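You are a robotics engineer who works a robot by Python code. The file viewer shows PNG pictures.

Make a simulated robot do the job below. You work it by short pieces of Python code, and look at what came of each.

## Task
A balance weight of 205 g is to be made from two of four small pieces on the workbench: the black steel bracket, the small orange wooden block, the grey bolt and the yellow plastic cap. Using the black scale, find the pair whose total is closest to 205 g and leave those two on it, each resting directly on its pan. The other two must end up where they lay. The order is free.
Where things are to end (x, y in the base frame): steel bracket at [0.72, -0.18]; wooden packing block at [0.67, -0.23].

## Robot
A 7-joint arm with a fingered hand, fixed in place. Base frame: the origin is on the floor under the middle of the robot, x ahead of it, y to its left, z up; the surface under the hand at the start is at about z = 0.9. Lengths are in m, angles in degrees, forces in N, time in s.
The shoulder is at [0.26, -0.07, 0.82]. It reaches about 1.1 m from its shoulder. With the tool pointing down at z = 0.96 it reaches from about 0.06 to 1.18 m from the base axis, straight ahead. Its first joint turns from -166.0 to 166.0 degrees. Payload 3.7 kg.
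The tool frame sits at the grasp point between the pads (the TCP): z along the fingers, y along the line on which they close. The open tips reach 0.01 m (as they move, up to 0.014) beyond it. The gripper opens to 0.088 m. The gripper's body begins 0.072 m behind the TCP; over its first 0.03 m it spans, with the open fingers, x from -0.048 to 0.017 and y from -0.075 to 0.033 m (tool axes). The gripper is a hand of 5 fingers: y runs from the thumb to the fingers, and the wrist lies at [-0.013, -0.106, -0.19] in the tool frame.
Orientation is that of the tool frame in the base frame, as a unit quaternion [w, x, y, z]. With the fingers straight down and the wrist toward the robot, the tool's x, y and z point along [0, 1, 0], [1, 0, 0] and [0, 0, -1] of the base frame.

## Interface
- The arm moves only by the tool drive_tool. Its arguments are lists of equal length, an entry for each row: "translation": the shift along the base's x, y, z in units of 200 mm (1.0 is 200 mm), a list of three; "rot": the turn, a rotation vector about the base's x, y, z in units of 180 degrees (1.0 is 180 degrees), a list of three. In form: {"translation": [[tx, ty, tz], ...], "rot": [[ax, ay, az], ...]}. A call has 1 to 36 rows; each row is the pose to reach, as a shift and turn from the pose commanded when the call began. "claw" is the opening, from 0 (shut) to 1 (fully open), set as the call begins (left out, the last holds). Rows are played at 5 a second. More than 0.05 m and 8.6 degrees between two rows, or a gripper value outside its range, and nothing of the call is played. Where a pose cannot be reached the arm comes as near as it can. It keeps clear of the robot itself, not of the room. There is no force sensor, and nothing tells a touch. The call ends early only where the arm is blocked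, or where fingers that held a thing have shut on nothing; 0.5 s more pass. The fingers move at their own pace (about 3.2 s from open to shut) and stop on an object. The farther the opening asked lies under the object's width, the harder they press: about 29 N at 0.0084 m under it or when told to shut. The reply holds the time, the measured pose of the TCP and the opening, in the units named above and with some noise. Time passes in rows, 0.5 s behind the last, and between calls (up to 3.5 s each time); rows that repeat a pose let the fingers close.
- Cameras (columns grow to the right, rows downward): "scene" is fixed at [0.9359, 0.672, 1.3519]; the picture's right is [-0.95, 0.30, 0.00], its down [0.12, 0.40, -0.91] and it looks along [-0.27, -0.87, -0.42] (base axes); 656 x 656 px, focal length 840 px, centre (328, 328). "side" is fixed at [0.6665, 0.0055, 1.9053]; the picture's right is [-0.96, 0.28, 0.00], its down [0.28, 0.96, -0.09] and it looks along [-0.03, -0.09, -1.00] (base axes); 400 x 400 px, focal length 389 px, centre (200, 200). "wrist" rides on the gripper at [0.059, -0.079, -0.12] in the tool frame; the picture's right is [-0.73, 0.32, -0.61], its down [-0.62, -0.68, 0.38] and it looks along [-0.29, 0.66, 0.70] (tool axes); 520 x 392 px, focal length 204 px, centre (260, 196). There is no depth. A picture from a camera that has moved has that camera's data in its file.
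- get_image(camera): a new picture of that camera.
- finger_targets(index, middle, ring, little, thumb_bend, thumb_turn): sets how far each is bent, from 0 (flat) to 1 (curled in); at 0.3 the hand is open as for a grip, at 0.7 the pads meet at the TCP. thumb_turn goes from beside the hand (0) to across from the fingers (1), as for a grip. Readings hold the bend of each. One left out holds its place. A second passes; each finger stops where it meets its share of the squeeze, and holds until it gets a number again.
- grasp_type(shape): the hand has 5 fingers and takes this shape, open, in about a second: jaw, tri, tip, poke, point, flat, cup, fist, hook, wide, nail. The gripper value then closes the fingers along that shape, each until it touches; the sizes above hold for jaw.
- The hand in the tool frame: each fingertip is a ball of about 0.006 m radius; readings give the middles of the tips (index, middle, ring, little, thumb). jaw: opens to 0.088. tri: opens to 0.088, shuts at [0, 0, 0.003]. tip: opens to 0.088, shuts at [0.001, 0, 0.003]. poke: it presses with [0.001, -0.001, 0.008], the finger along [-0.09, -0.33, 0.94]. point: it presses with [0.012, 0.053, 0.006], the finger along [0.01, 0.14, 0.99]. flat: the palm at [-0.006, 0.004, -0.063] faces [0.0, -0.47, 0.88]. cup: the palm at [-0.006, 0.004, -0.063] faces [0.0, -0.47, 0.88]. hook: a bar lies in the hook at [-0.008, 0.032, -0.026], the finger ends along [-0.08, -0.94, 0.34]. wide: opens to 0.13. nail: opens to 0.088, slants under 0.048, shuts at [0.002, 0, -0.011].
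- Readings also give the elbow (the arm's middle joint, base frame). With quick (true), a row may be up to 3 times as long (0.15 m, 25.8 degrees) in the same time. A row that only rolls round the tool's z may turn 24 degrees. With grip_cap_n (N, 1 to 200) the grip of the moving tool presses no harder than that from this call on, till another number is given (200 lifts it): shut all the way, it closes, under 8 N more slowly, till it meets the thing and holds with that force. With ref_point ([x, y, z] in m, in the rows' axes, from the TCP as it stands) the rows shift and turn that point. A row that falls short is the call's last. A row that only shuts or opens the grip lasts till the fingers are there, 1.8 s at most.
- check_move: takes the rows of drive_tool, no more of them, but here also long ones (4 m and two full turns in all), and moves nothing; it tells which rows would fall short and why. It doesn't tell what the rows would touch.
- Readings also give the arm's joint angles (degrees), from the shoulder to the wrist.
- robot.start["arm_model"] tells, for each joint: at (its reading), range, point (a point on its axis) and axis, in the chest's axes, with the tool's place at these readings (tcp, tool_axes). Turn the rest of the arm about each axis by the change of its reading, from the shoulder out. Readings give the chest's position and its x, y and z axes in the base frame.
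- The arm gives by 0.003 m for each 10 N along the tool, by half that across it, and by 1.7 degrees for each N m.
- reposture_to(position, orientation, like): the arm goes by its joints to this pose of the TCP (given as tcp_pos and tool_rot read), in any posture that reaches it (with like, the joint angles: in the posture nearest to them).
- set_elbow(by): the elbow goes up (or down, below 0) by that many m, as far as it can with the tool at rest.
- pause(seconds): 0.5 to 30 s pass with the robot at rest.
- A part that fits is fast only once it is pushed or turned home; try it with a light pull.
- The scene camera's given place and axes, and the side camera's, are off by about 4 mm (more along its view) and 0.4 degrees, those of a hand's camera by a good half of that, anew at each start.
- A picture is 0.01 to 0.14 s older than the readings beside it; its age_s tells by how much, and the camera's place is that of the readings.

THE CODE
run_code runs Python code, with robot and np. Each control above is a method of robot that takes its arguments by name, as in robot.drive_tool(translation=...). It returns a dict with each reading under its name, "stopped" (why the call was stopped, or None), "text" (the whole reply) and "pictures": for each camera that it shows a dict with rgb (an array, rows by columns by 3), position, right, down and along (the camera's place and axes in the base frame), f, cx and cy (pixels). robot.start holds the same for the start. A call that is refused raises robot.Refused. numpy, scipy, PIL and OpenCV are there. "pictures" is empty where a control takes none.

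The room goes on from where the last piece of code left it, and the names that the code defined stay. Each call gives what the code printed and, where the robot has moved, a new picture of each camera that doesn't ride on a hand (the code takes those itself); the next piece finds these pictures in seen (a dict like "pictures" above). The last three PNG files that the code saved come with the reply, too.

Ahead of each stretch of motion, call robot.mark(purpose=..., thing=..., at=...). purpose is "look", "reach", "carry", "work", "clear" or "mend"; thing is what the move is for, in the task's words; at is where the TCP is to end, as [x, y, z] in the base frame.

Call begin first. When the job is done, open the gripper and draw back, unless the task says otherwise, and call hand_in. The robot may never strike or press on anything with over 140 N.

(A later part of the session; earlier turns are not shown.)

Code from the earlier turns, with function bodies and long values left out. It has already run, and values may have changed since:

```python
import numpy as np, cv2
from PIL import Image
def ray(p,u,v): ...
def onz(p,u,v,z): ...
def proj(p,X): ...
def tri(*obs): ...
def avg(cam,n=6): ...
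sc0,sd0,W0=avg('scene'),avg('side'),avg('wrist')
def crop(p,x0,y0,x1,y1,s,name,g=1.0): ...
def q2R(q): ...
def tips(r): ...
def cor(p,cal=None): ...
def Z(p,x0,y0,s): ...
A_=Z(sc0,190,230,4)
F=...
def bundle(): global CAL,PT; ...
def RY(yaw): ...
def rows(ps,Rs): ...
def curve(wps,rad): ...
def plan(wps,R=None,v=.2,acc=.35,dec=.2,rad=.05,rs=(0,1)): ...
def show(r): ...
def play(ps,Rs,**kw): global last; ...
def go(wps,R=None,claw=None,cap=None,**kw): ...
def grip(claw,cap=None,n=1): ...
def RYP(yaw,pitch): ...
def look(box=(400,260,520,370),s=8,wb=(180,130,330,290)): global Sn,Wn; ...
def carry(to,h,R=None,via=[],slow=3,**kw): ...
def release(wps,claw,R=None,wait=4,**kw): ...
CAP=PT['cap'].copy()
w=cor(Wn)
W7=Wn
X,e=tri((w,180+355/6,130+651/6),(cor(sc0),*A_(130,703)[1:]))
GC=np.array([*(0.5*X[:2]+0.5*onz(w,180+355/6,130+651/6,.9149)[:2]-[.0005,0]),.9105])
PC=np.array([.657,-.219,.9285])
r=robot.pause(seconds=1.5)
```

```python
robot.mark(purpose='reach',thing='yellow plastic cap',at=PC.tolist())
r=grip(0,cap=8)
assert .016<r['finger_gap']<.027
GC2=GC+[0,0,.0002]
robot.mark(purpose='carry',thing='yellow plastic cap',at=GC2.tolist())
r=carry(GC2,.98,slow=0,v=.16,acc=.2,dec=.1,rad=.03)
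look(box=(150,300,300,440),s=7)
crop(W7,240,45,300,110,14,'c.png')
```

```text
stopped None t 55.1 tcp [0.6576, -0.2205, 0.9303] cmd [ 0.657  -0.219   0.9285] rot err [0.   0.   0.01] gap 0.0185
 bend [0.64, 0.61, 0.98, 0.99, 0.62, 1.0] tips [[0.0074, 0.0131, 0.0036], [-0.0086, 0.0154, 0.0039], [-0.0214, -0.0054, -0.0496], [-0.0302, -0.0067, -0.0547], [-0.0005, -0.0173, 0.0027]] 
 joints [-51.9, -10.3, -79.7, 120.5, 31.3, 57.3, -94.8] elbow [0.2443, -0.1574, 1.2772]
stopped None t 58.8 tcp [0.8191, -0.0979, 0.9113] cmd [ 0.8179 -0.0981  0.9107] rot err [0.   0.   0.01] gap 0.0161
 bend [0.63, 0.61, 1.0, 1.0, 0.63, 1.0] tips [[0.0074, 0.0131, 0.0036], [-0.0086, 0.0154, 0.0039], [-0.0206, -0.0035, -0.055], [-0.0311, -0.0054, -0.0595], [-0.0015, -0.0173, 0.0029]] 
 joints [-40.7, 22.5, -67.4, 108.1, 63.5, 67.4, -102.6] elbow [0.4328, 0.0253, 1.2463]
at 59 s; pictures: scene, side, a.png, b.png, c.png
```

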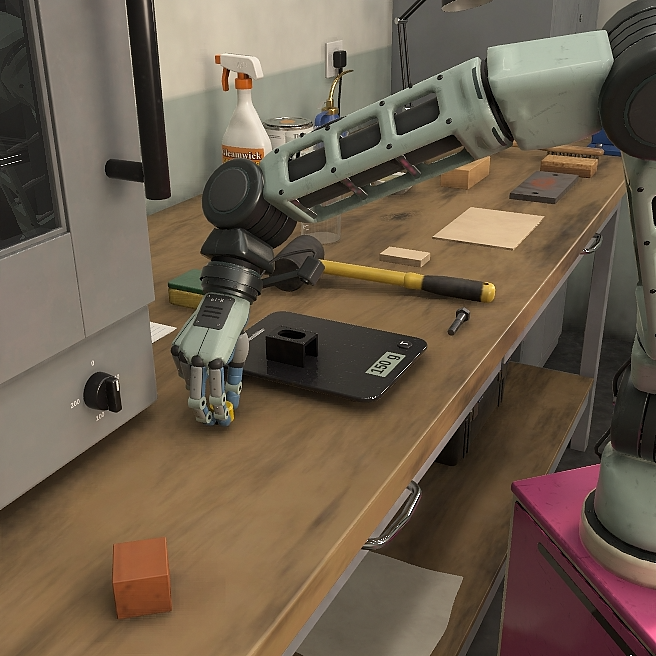

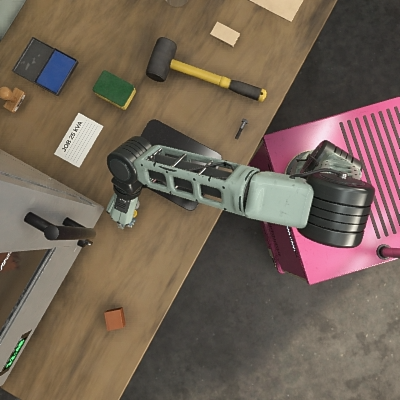

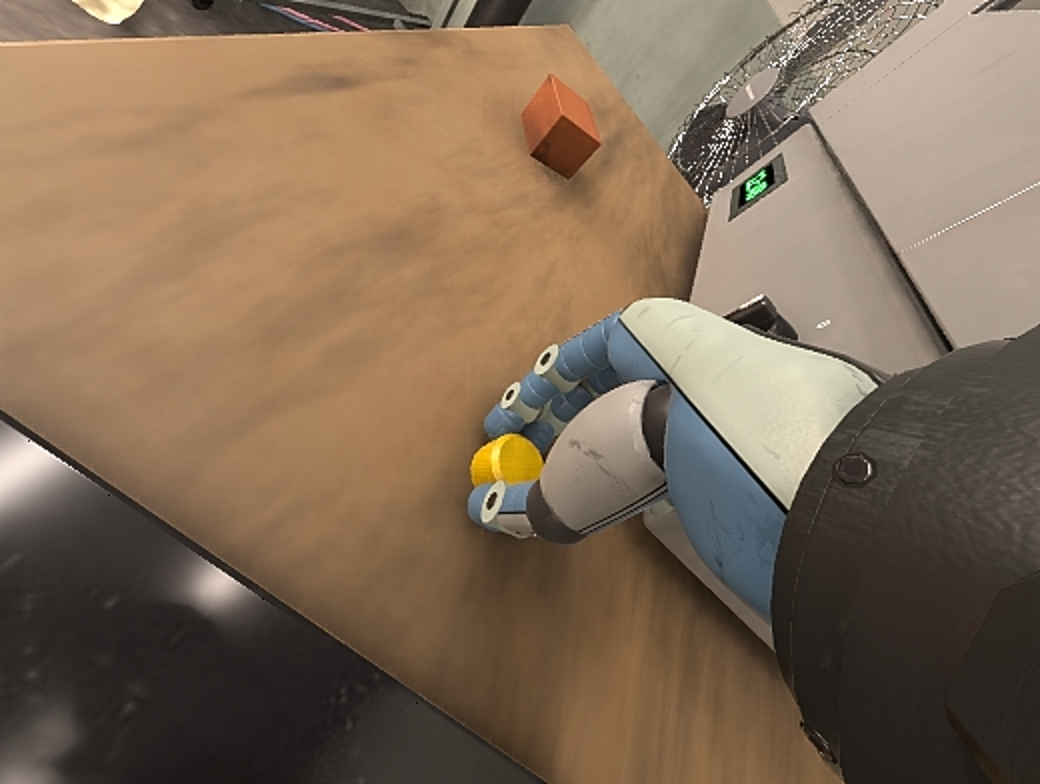

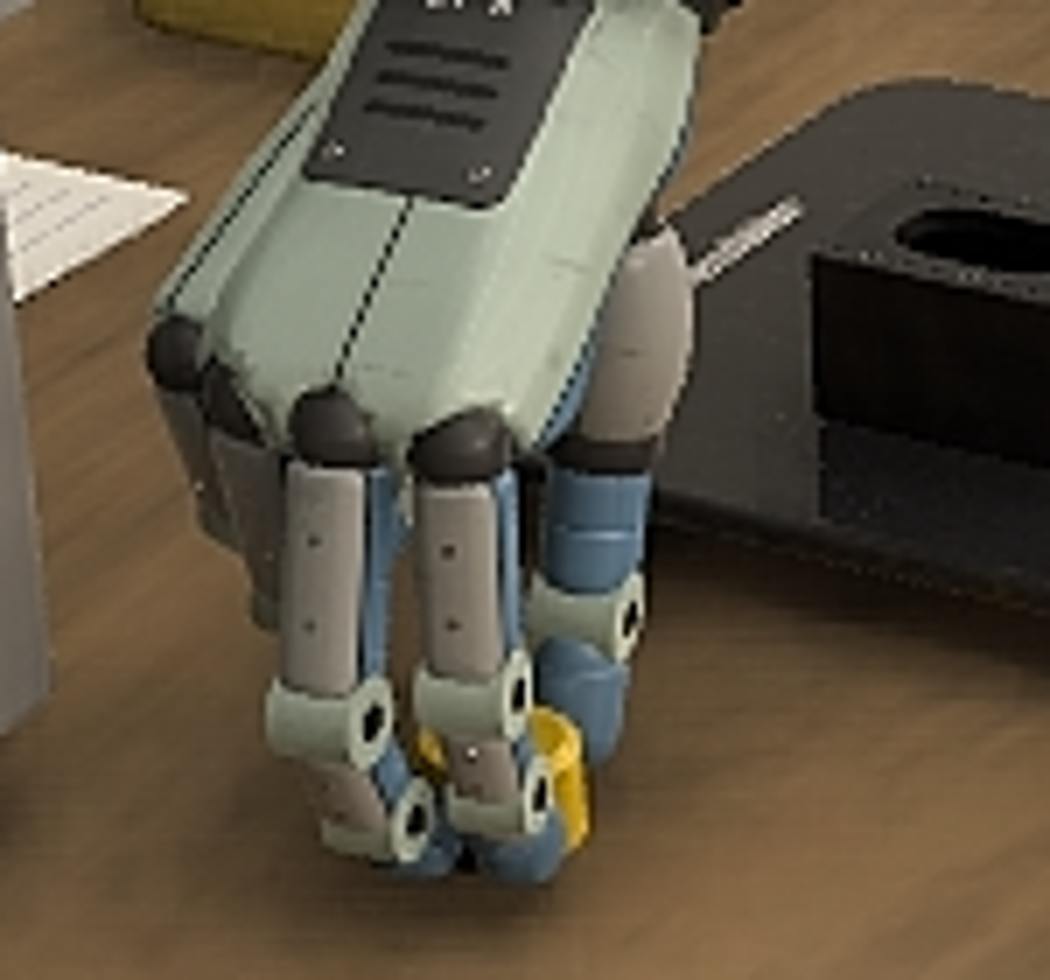

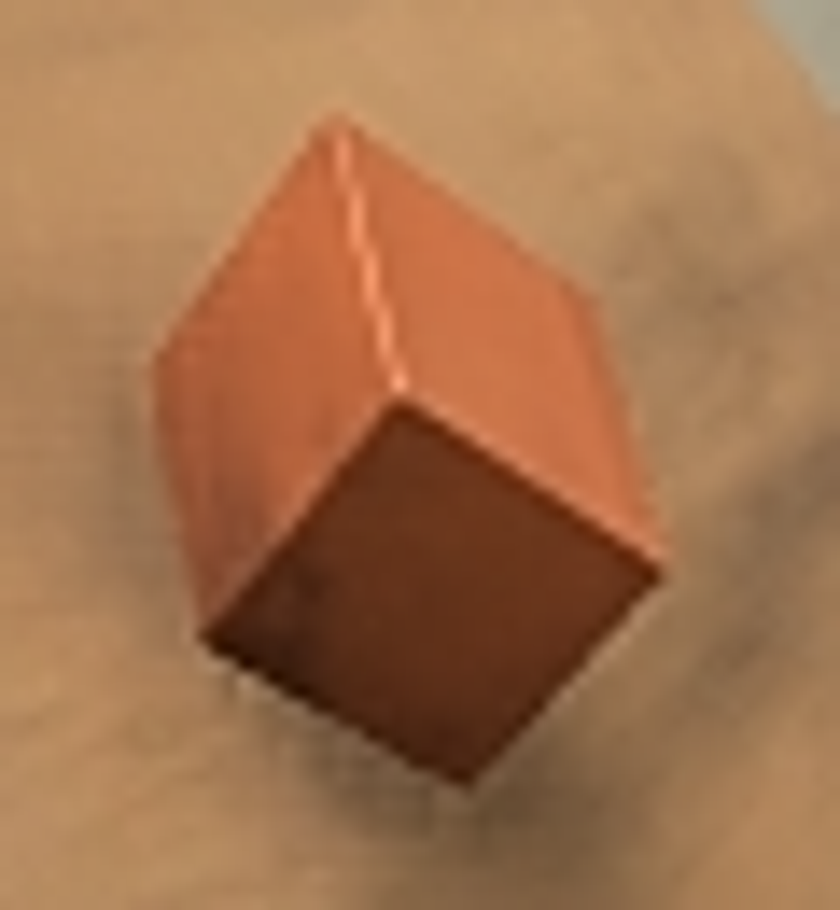

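```python
H_=Z(W7,240,45,14)
F['k2'].append(H_(401,390));F['k3'].append(H_(334,103));F['k4'].append(H_(596,294));F['k1'].append(H_(671,571))
F['k2b']=[H_(196,639)];del F['k2b']
import io,contextlib
with contextlib.redirect_stdout(io.StringIO()): bundle()
KC=np.mean([PT[k] for k in['k1','k2','k3','k4']],0);print([PT[k] for k in['k1','k2','k3','k4']],KC)
assert np.linalg.norm(KC-[.9246,.1448,.9336])<.005
robot.mark(purpose='clear',thing='yellow plastic cap',at=[.815,-.088,.948])
r=release([[*GC[:2],.94],[.815,-.088,.948]],.47,wait=4,rad=.01,v=.12)
RK=RY(-4.8);GK=np.array([KC[0]-.0005,KC[1],.9215])
robot.mark(purpose='reach',thing='small orange wooden block',at=GK.tolist())
ps,Rs=plan([[.82,0.0,.965],[*GK[:2],.985],[*GK[:2],.956]],RK,rad=.045,rs=(.1,.88),v=.2)
ck=robot.check_move(**rows(ps,Rs))['text'];print(ck)
print('wrist-handle',min(np.linalg.norm((p+R.apply([-.013,-.106,-.19]))[:2]-[.87,-.055]) for p,R in zip(ps,Rs)))
assert ck.startswith('every')
r=play(ps,Rs,claw=.66)
look(box=(40,470,220,640),s=6)
w=cor(Wn);im=np.array(Image.open('c.png'))
for k in['k1','k2','k3','k4']:
  for z in (KC[2],.899):
    u,v=proj(w,[*PT[k][:2],z]); cv2.circle(im,(int((u-180)*6),int((v-130)*6)),4,(0,255,0),-1)
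Image.fromarray(im).save('c.png')
```

```text
[array([0.9437, 0.1216, 0.9353]), array([0.9045, 0.1254, 0.9351]), array([0.9087, 0.1692, 0.9355]), array([0.9473, 0.1659, 0.9355])] [0.9261 0.1455 0.9354]
stopped None t 61.7 tcp [0.816, -0.0879, 0.9497] cmd [ 0.815 -0.088  0.948] rot err [-0.11  0.04  0.01] gap 0.0413
 bend [0.51, 0.51, 0.95, 0.96, 0.53, 1.0] tips [[0.0078, 0.0268, 0.003], [-0.0067, 0.0267, 0.0038], [-0.021, -0.0057, -0.0473], [-0.0317, -0.0071, -0.0523], [0.0005, -0.028, 0.0036]] 
 joints [-44.5, 19.8, -70.0, 105.4, 59.8, 68.3, -97.1] elbow [0.4096, 0.0202, 1.2536]
every row is in reach
fingertips at the last pose, as now bent (base frame): [[0.954, 0.152, 0.953], [0.953, 0.137, 0.953], [0.919, 0.126, 1.004], [0.917, 0.116, 1.009], [0.899, 0.148, 0.954]]
wrist-handle 0.1191276573097165
stopped None t 65.5 tcp [0.9265, 0.1474, 0.958] cmd [0.9256 0.1455 0.956 ] rot err [-0.24  0.09  0.02] gap 0.0574
 bend [0.44, 0.43, 0.95, 0.96, 0.45, 0.99] tips [[0.0078, 0.0354, 0.0045], [-0.0062, 0.0342, 0.0047], [-0.021, -0.0057, -0.0473], [-0.0317, -0.0071, -0.0523], [-0.0004, -0.0365, 0.0021]] 
 joints [-70.4, 47.8, -87.9, 90.0, 57.7, 52.6, -17.0] elbow [0.4155, 0.2414, 1.13]
at 66 s; pictures: scene, side, a.png, b.png, c.png
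```

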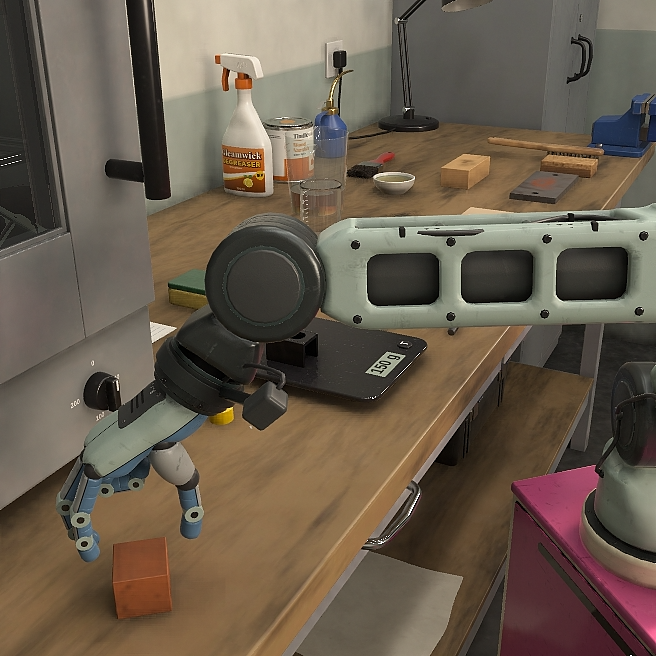

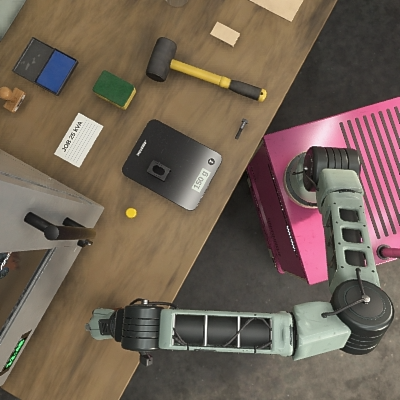

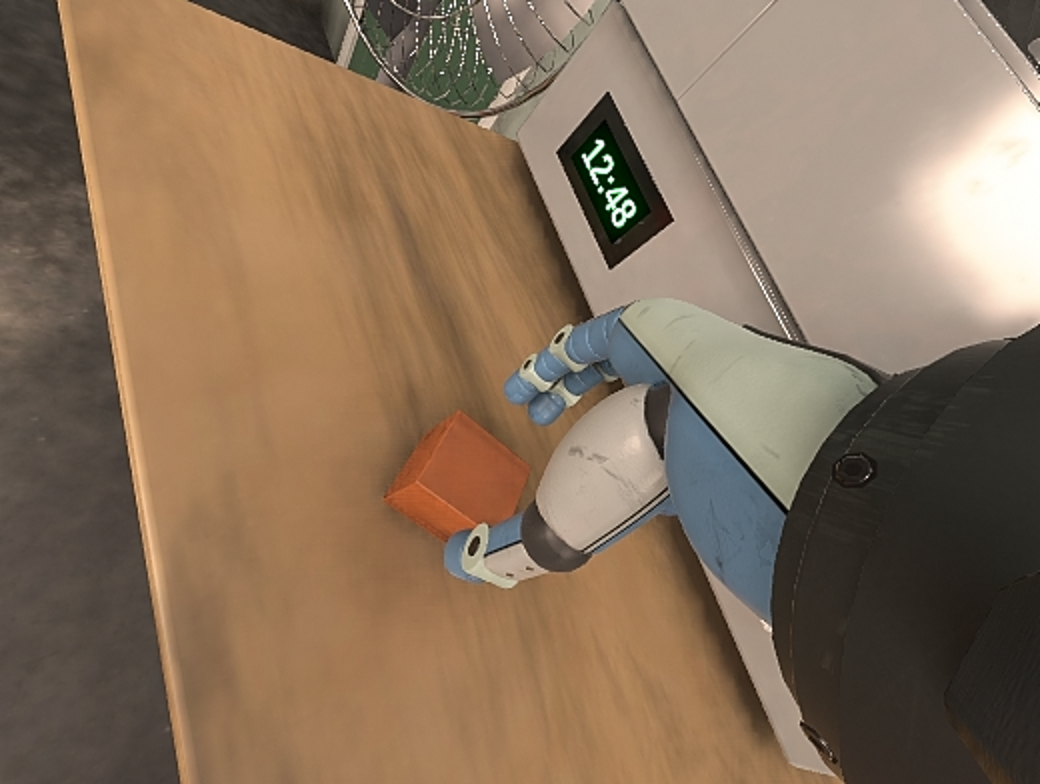

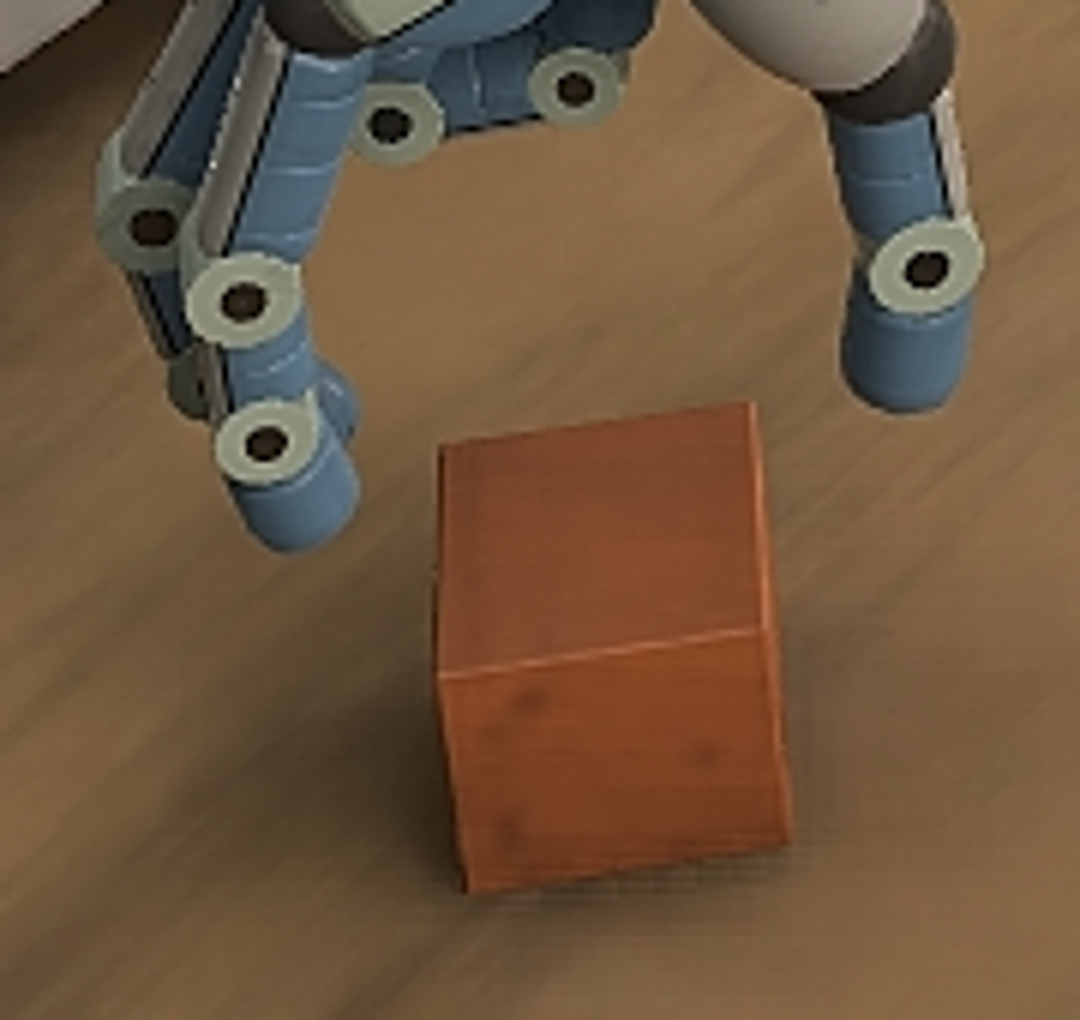

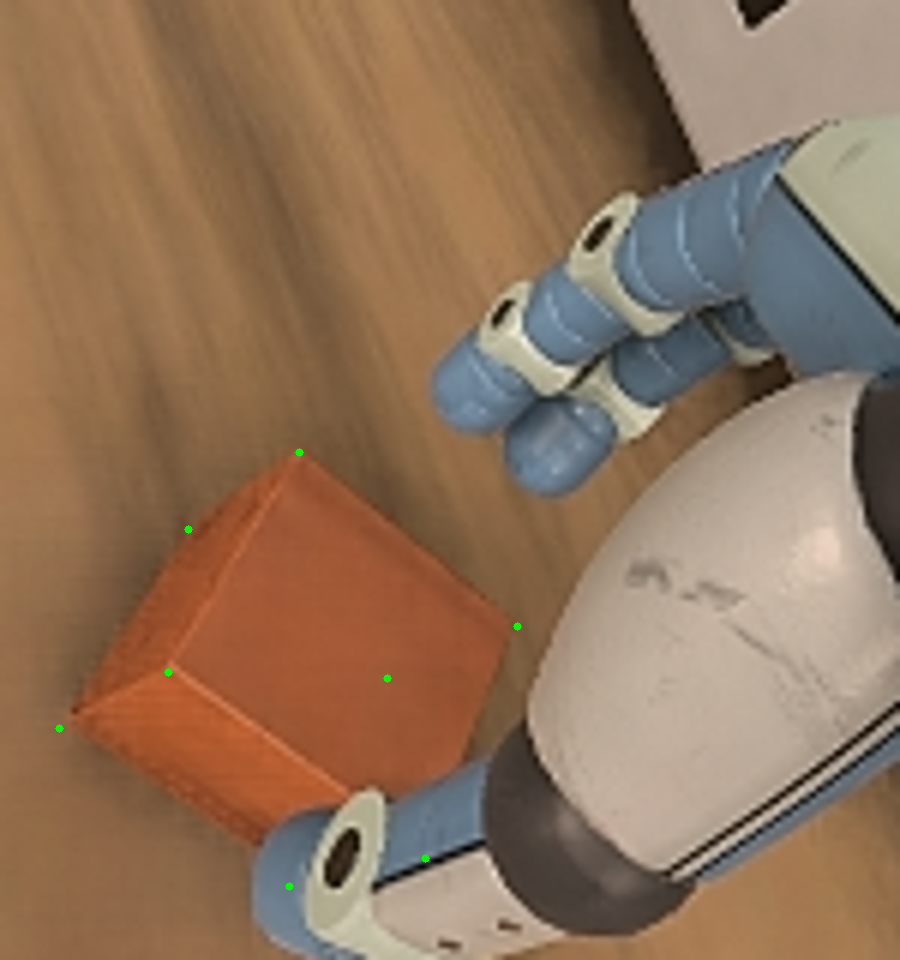

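```python
GK=np.array([.9262,.1445,.921])
robot.mark(purpose='reach',thing='small orange wooden block',at=GK.tolist())
r=go([GK],v=.08,dec=.1)
r=grip(0,cap=12)
print(tips(r))
look(box=(40,470,220,640),s=6)
PK=np.array([.67,-.23,.9382])
ps,Rs=plan([[*GK[:2],.99],[.79,0,.99],[*PK[:2],.99],PK],RY(-45),rad=.03,rs=(.35,.88))
print(len(ps),robot.check_move(**rows(ps,Rs))['text'])
print('wrist-handle',min(np.linalg.norm((p+R.apply([-.013,-.106,-.19]))[:2]-[.87,-.055]) for p,R in zip(ps,Rs)))
print('hand-oven',min((np.array([.88,-.121])-(p+R.apply([-.048,.05,-.05]))[:2])@[.707,-.707] for p,R in zip(ps,Rs) if p[1]>-.18))
```

```text
stopped None t 66.8 tcp [0.9259, 0.146, 0.9228] cmd [0.9262 0.1445 0.921 ] rot err [-0.24  0.09  0.02] gap 0.0574
 bend [0.44, 0.43, 0.95, 0.96, 0.45, 0.99] tips [[0.0078, 0.0354, 0.0045], [-0.0062, 0.0342, 0.0047], [-0.021, -0.0057, -0.0473], [-0.0317, -0.0071, -0.0523], [-0.0004, -0.0365, 0.0021]] 
 joints [-70.6, 48.8, -85.9, 93.4, 60.3, 49.1, -19.3] elbow [0.4153, 0.2486, 1.1252]
stopped None t 68.7 tcp [0.9259, 0.146, 0.9227] cmd [0.9262 0.1445 0.921 ] rot err [-0.24  0.09  0.02] gap 0.0346
 bend [0.55, 0.56, 0.98, 0.99, 0.54, 1.0] tips [[0.0068, 0.023, 0.0026], [-0.0065, 0.0207, 0.0022], [-0.0201, -0.0057, -0.0514], [-0.0299, -0.0066, -0.0556], [-0.0001, -0.0256, 0.0017]] 
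 joints [-70.6, 48.8, -85.9, 93.4, 60.3, 49.1, -19.3] elbow [0.4153, 0.2486, 1.1252]
[[0.9494 0.1508 0.92  ]
 [0.946  0.1378 0.9205]
 [0.9186 0.1267 0.9742]
 [0.9169 0.117  0.9784]
 [0.9004 0.148  0.921 ]]
18 every row is in reach
fingertips at the last pose, as now bent (base frame): [[0.691, -0.24, 0.937], [0.681, -0.249, 0.937], [0.652, -0.24, 0.991], [0.645, -0.246, 0.996], [0.652, -0.211, 0.938]]
wrist-handle 0.17152534955601606
hand-oven 0.036754151972508094
at 69 s; pictures: scene, side, a.png, b.png, c.png
```

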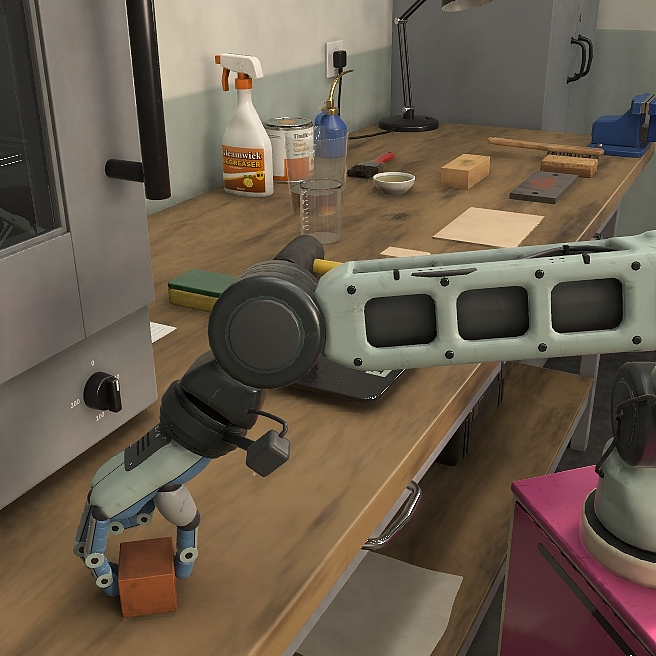

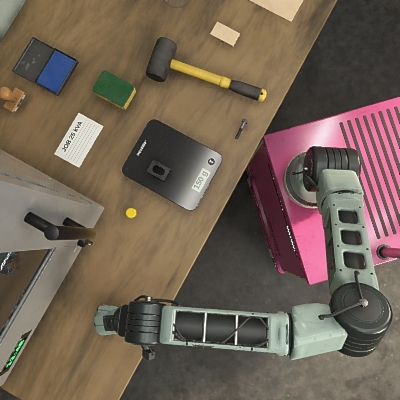

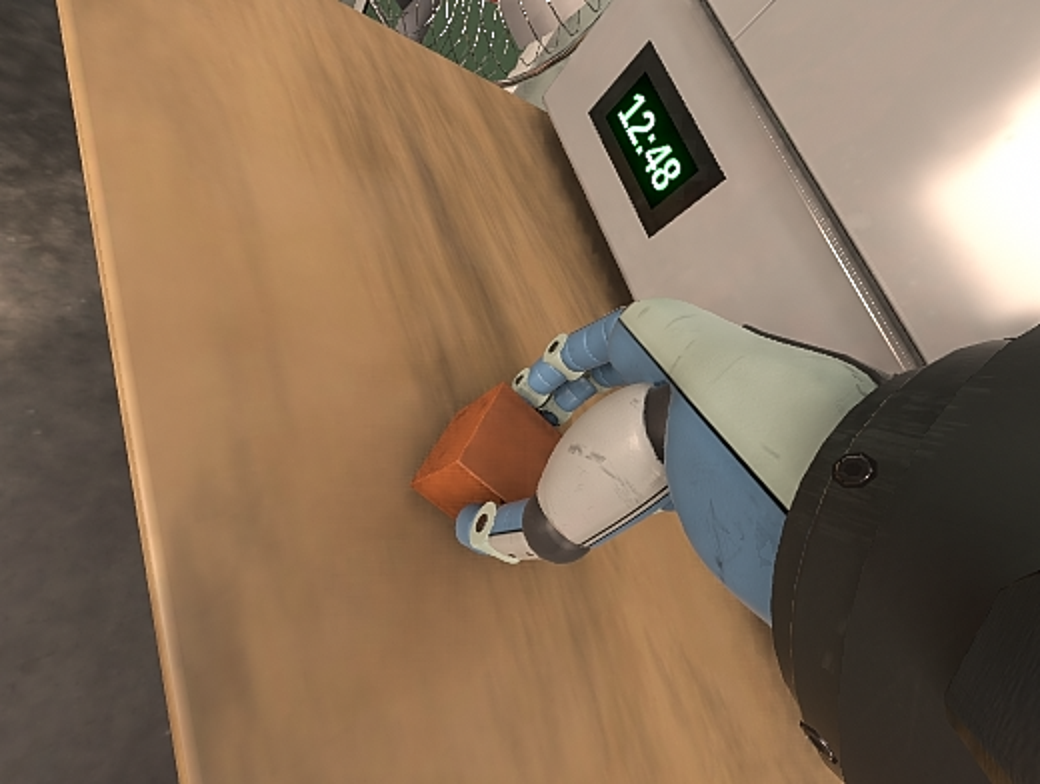

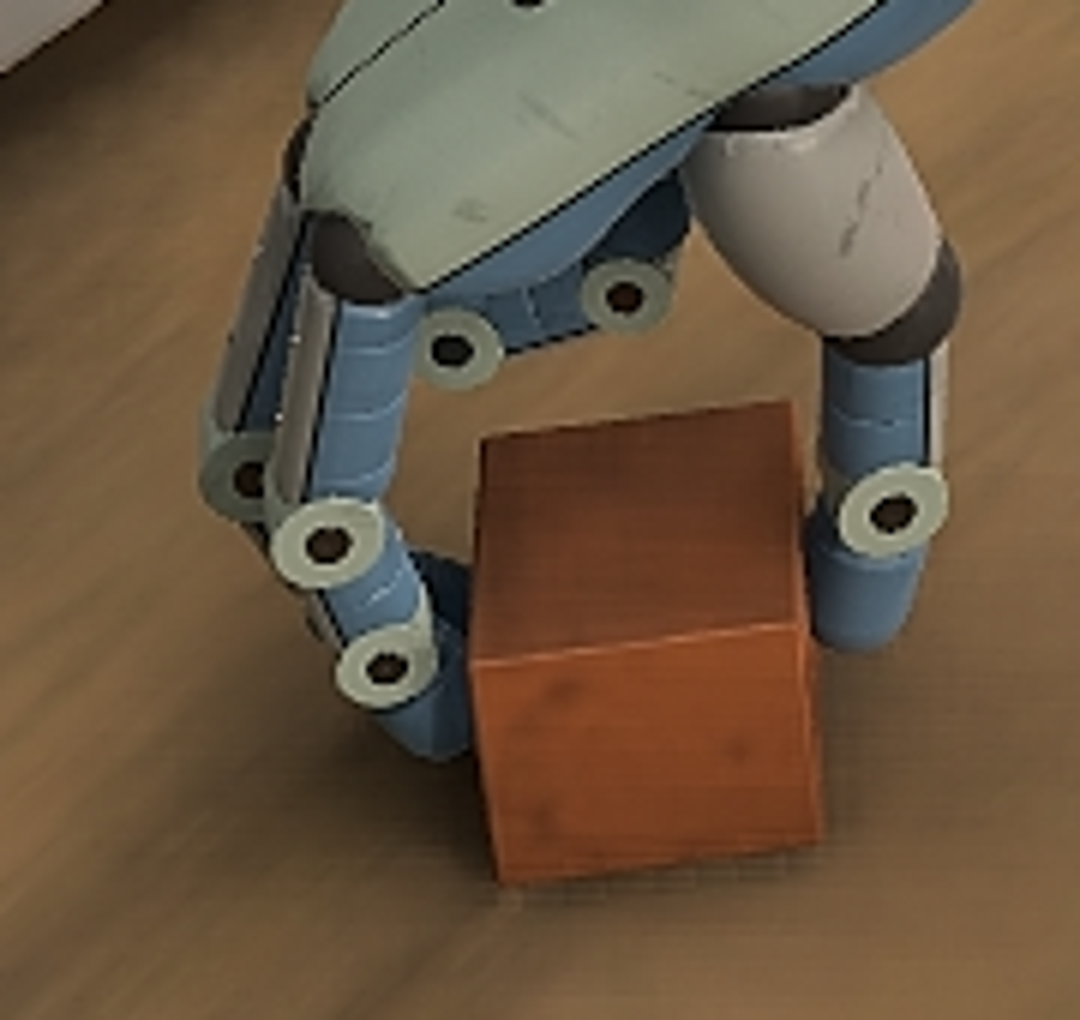

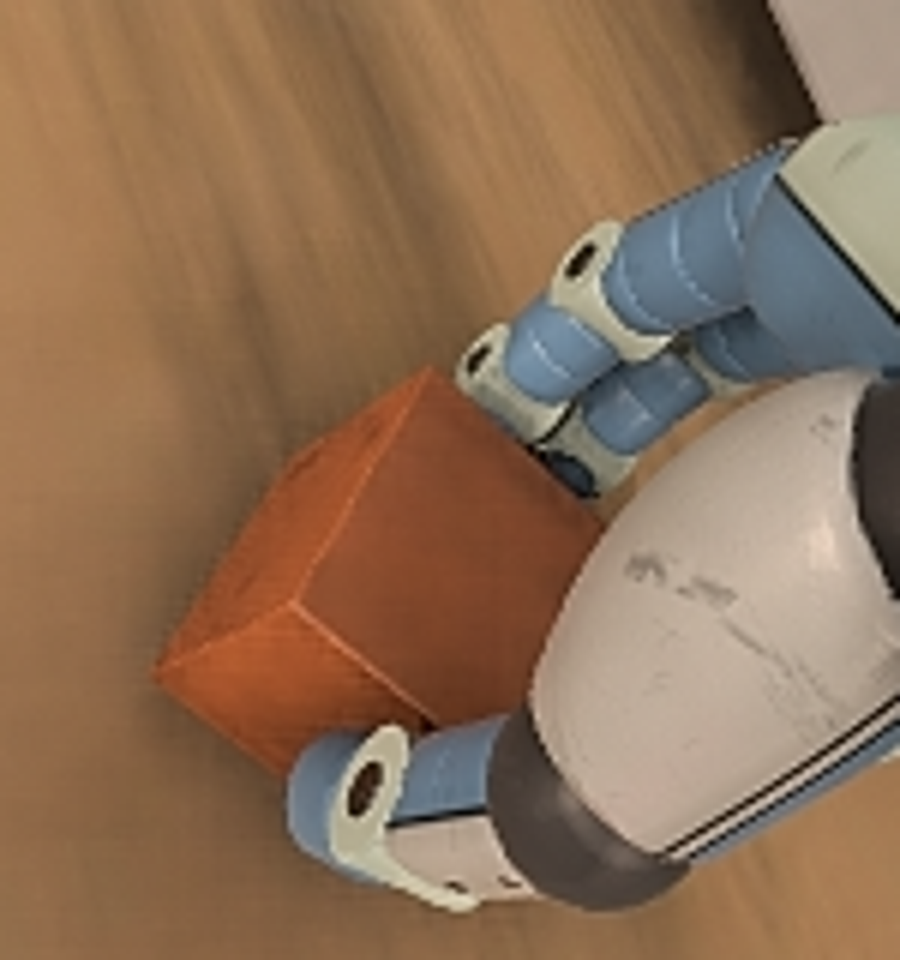

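```python
PK=np.array([.6712,-.2318,.9383])
robot.mark(purpose='carry',thing='small orange wooden block',at=PK.tolist())
r=go([[*GK[:2],.995],[.79,0,.995],[*PK[:2],.995],PK],RY(-45),rad=.035,rs=(.3,.86),v=.19,acc=.25,dec=.1)
look(box=(250,270,430,400),s=6)
```

```text
stopped None t 73.6 tcp [0.6711, -0.2308, 0.9407] cmd [ 0.6712 -0.2318  0.9383] rot err [0.11 0.04 0.03] gap 0.0337
 bend [0.55, 0.56, 1.0, 1.0, 0.55, 1.0] tips [[0.0078, 0.0221, 0.0024], [-0.0082, 0.0225, 0.0027], [-0.0212, -0.0039, -0.0549], [-0.0313, -0.0038, -0.0584], [-0.0016, -0.026, 0.0022]] 
 joints [-74.8, 37.9, -119.9, 128.4, 48.0, 40.4, -23.9] elbow [0.3671, 0.1803, 1.2009]
at 74 s; pictures: scene, side, a.png, b.png, c.png
```

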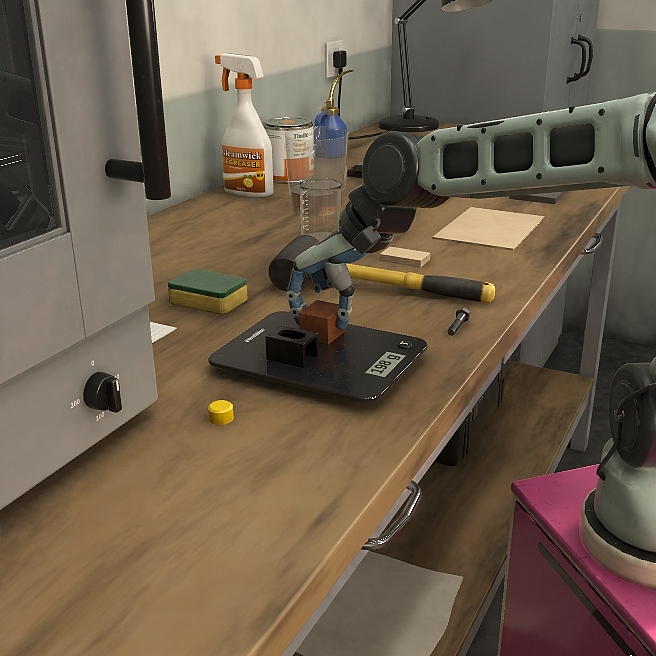

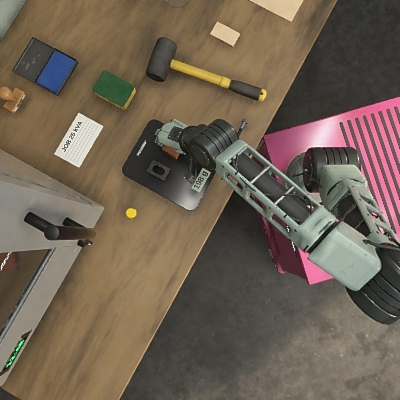

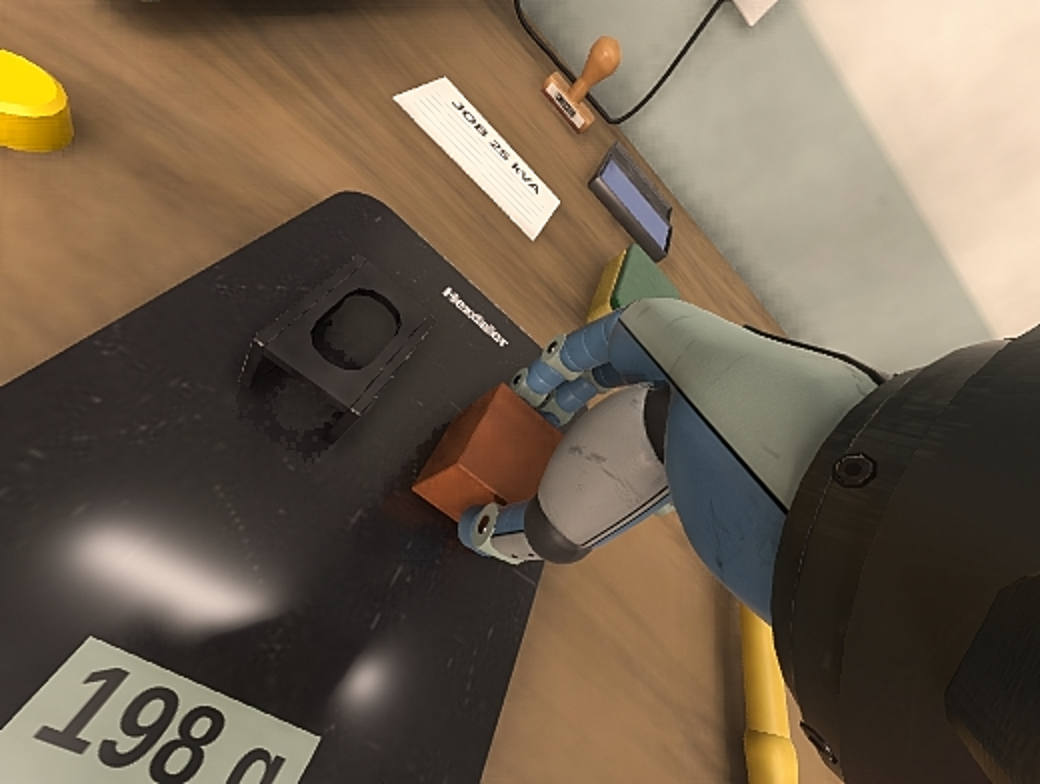

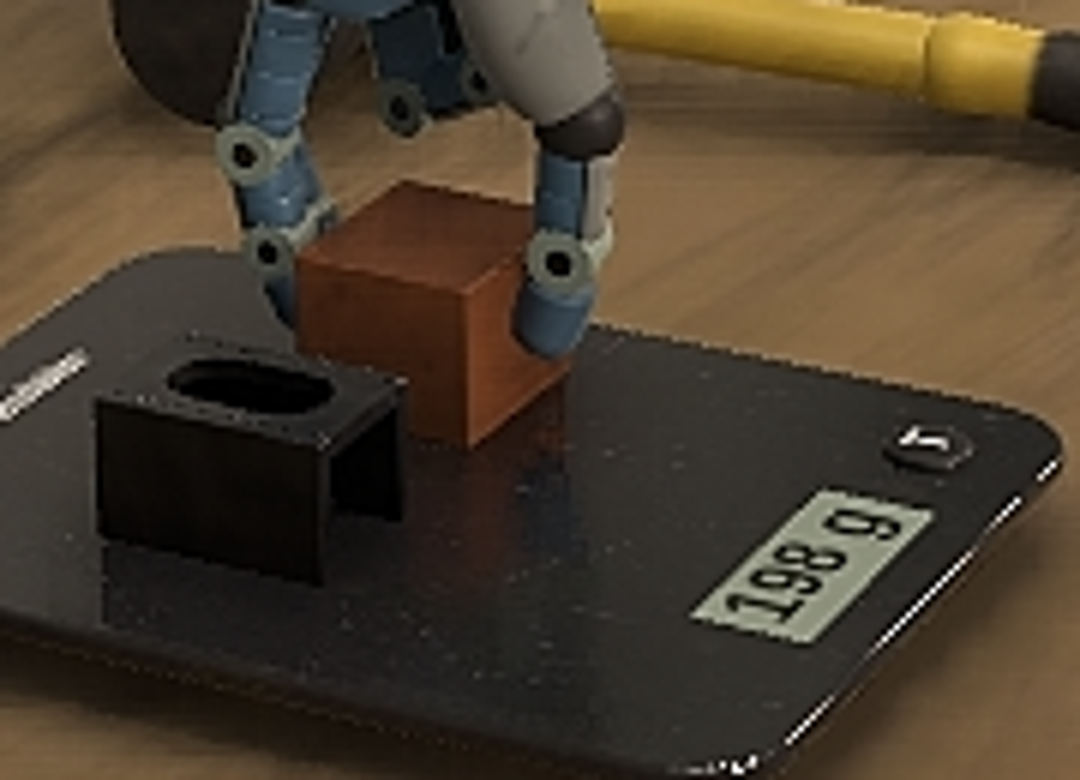

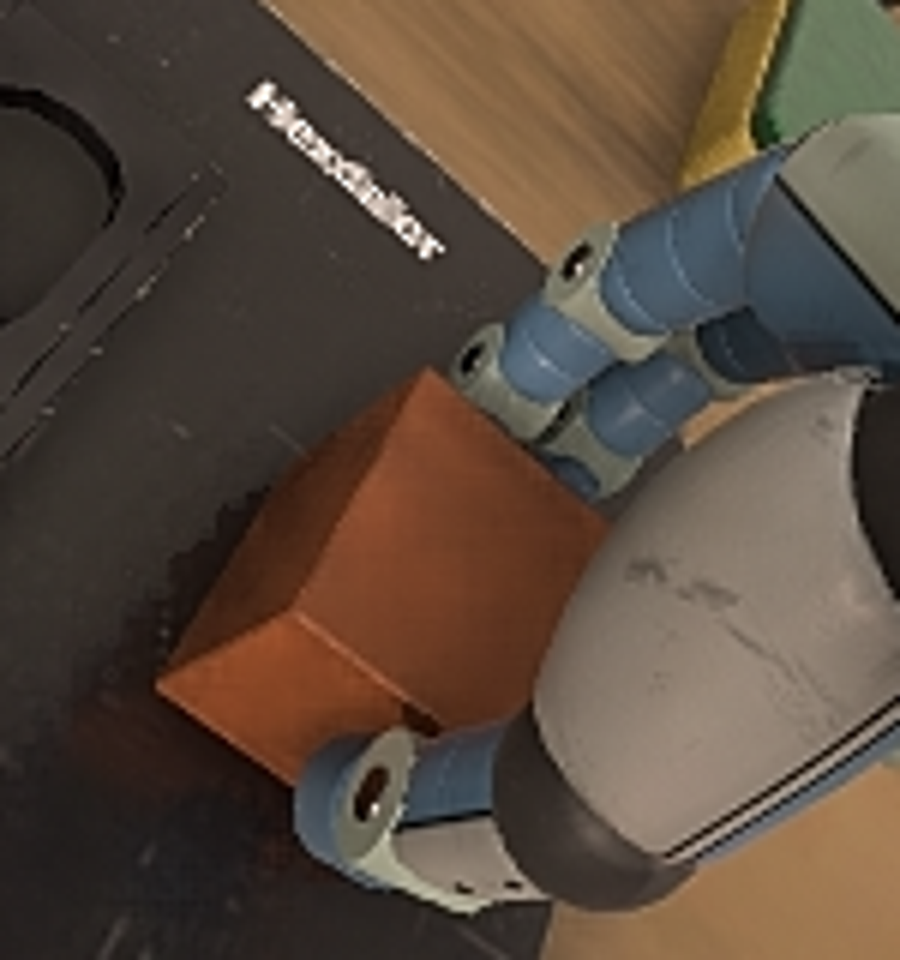

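```python
END=[.61,-.24,1.08]
robot.mark(purpose='clear',thing='small orange wooden block',at=END)
r=release([[*PK[:2],1.01],END],1.0,wait=4,rad=.04,v=.15)
look(box=(190,270,490,440),s=4)
Dn=avg('side',3);Dn['cam']='side'
crop(Dn,100,90,270,240,6,'c.png')
```

```text
stopped None t 78.3 tcp [0.6103, -0.2384, 1.0824] cmd [ 0.61 -0.24  1.08] rot err [0.11 0.04 0.03] gap 0.0872
 bend [0.31, 0.3, 0.95, 0.96, 0.3, 0.97] tips [[0.0067, 0.0484, 0.003], [-0.0071, 0.0499, 0.0026], [-0.0196, -0.0055, -0.0455], [-0.0311, -0.0064, -0.0521], [-0.0004, -0.0499, 0.0008]] 
 joints [-78.8, 39.5, -139.4, 116.7, 38.7, 60.4, -23.8] elbow [0.3404, 0.1926, 1.1981]
at 78 s; pictures: scene, side, a.png, b.png, c.png
```

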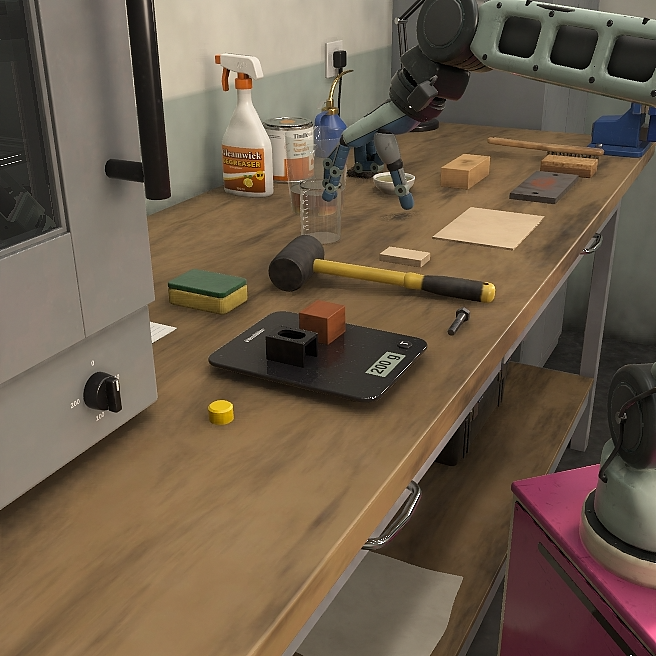

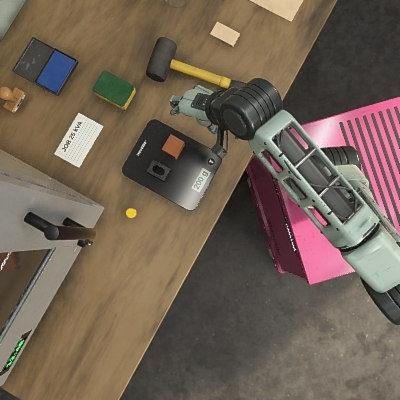

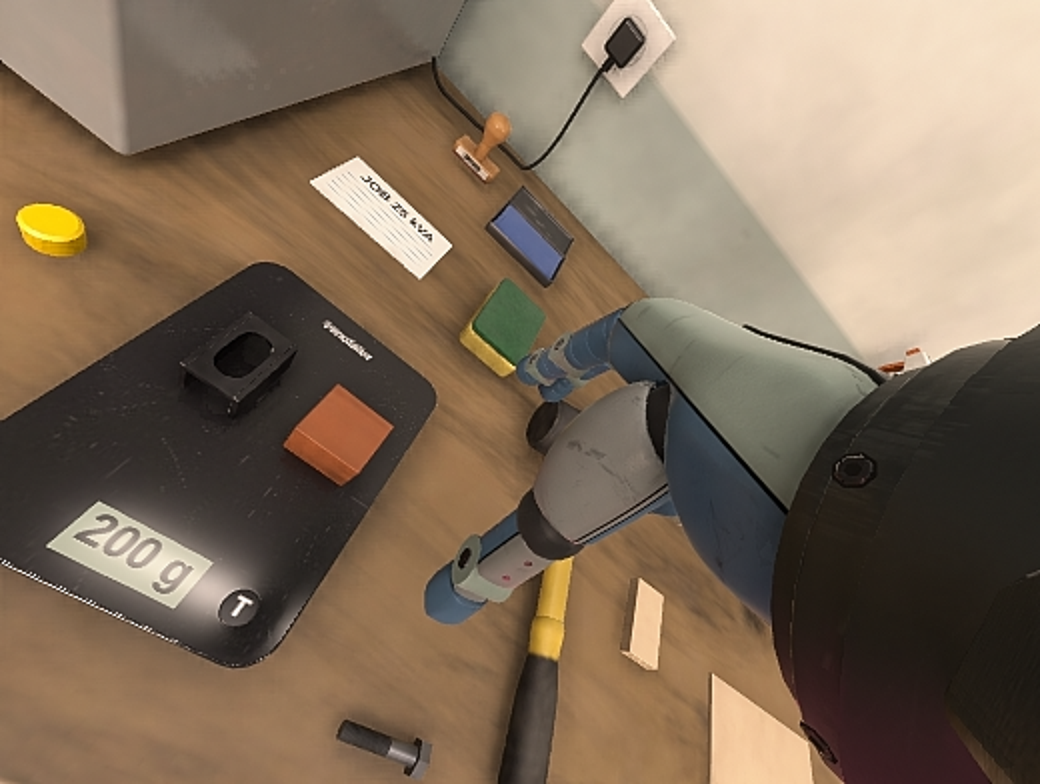

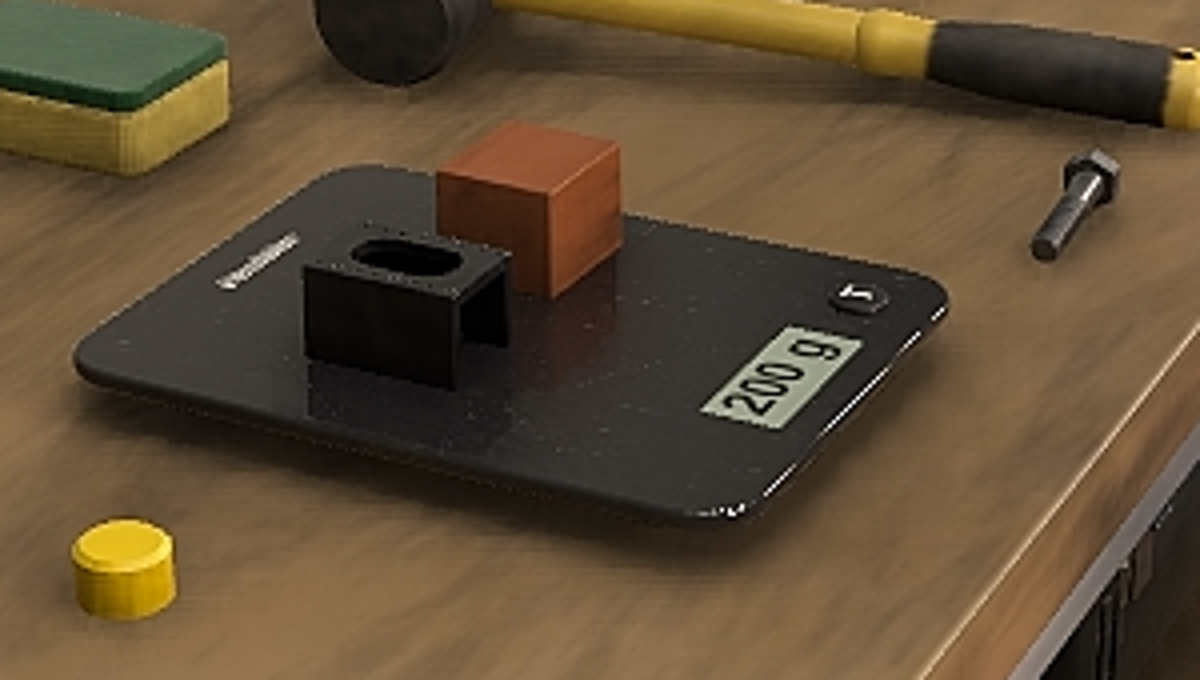

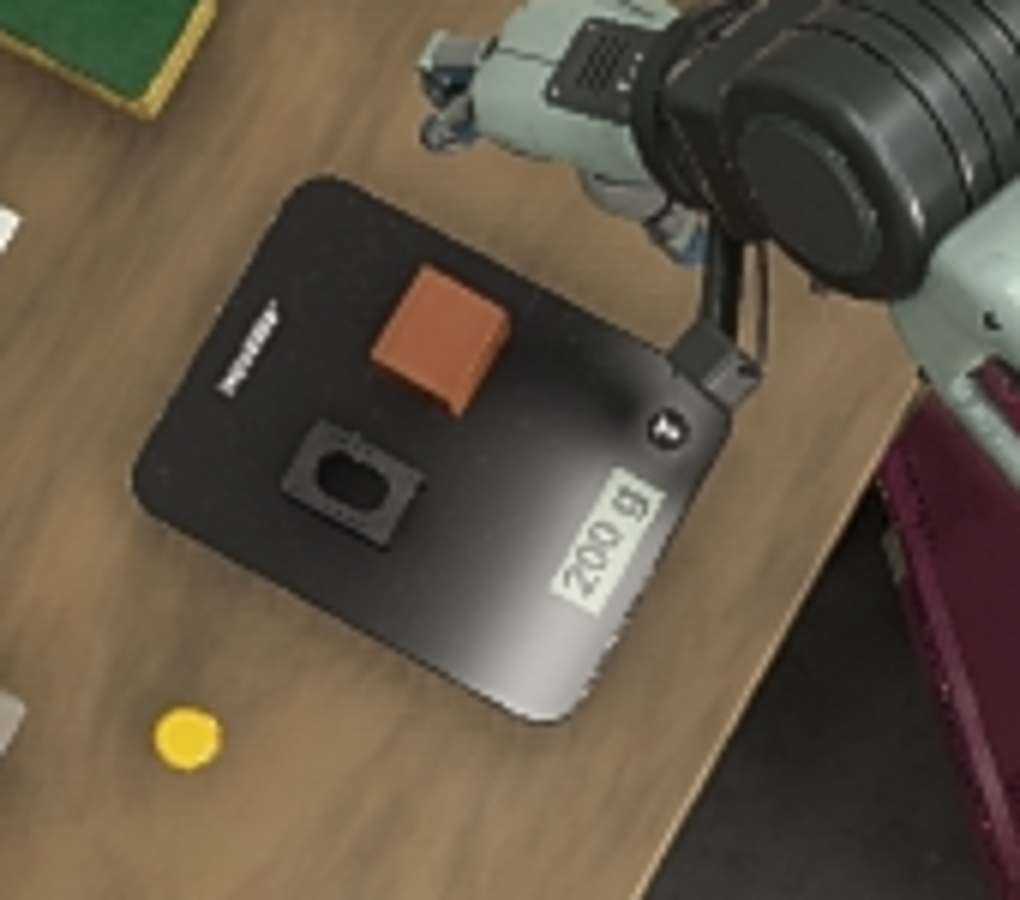

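```python
s_,d_,w_=cor(Sn),cor(Dn),cor(Wn)
a=Z(s_,190,270,4);b=Z(d_,100,90,6);c=Z(w_,0,0,2)
print('bracket',tri(a(407,258),b(353,479),c(242,353)))
print('block',tri(a(530,157),b(440,337),c(346,426)))
print('cap',tri(a(123,543),b(187,738),c(50,220))[0],'was',PT['cap'])
print('bolt head',tri(a(1093,178),c(418,758))[0],'was',PT['bhead'])
print('bolt end',tri(a(1044,248),c(341,729))[0],'was',PT['bend'])
```

```text
bracket (array([ 0.7209, -0.1787,  0.9485]), [array([-0.2, -0.7]), array([-0.4,  0.7]), array([1.1, 1.4])])
block (array([ 0.6695, -0.2267,  0.9531]), [array([-0.3, -0.4]), array([-0.4,  0.2]), array([-0. ,  1.2])])
cap [ 0.82   -0.0983  0.9162] was [ 0.8179 -0.0979  0.9151]
bolt head [ 0.4696 -0.2499  0.9079] was [ 0.4702 -0.25    0.9084]
bolt end [ 0.5048 -0.2112  0.9047] was [ 0.5067 -0.2136  0.9043]
at 78 s; pictures: none, as the robot has not moved
```

Request:
hand_in()

```text
Handed in.
```

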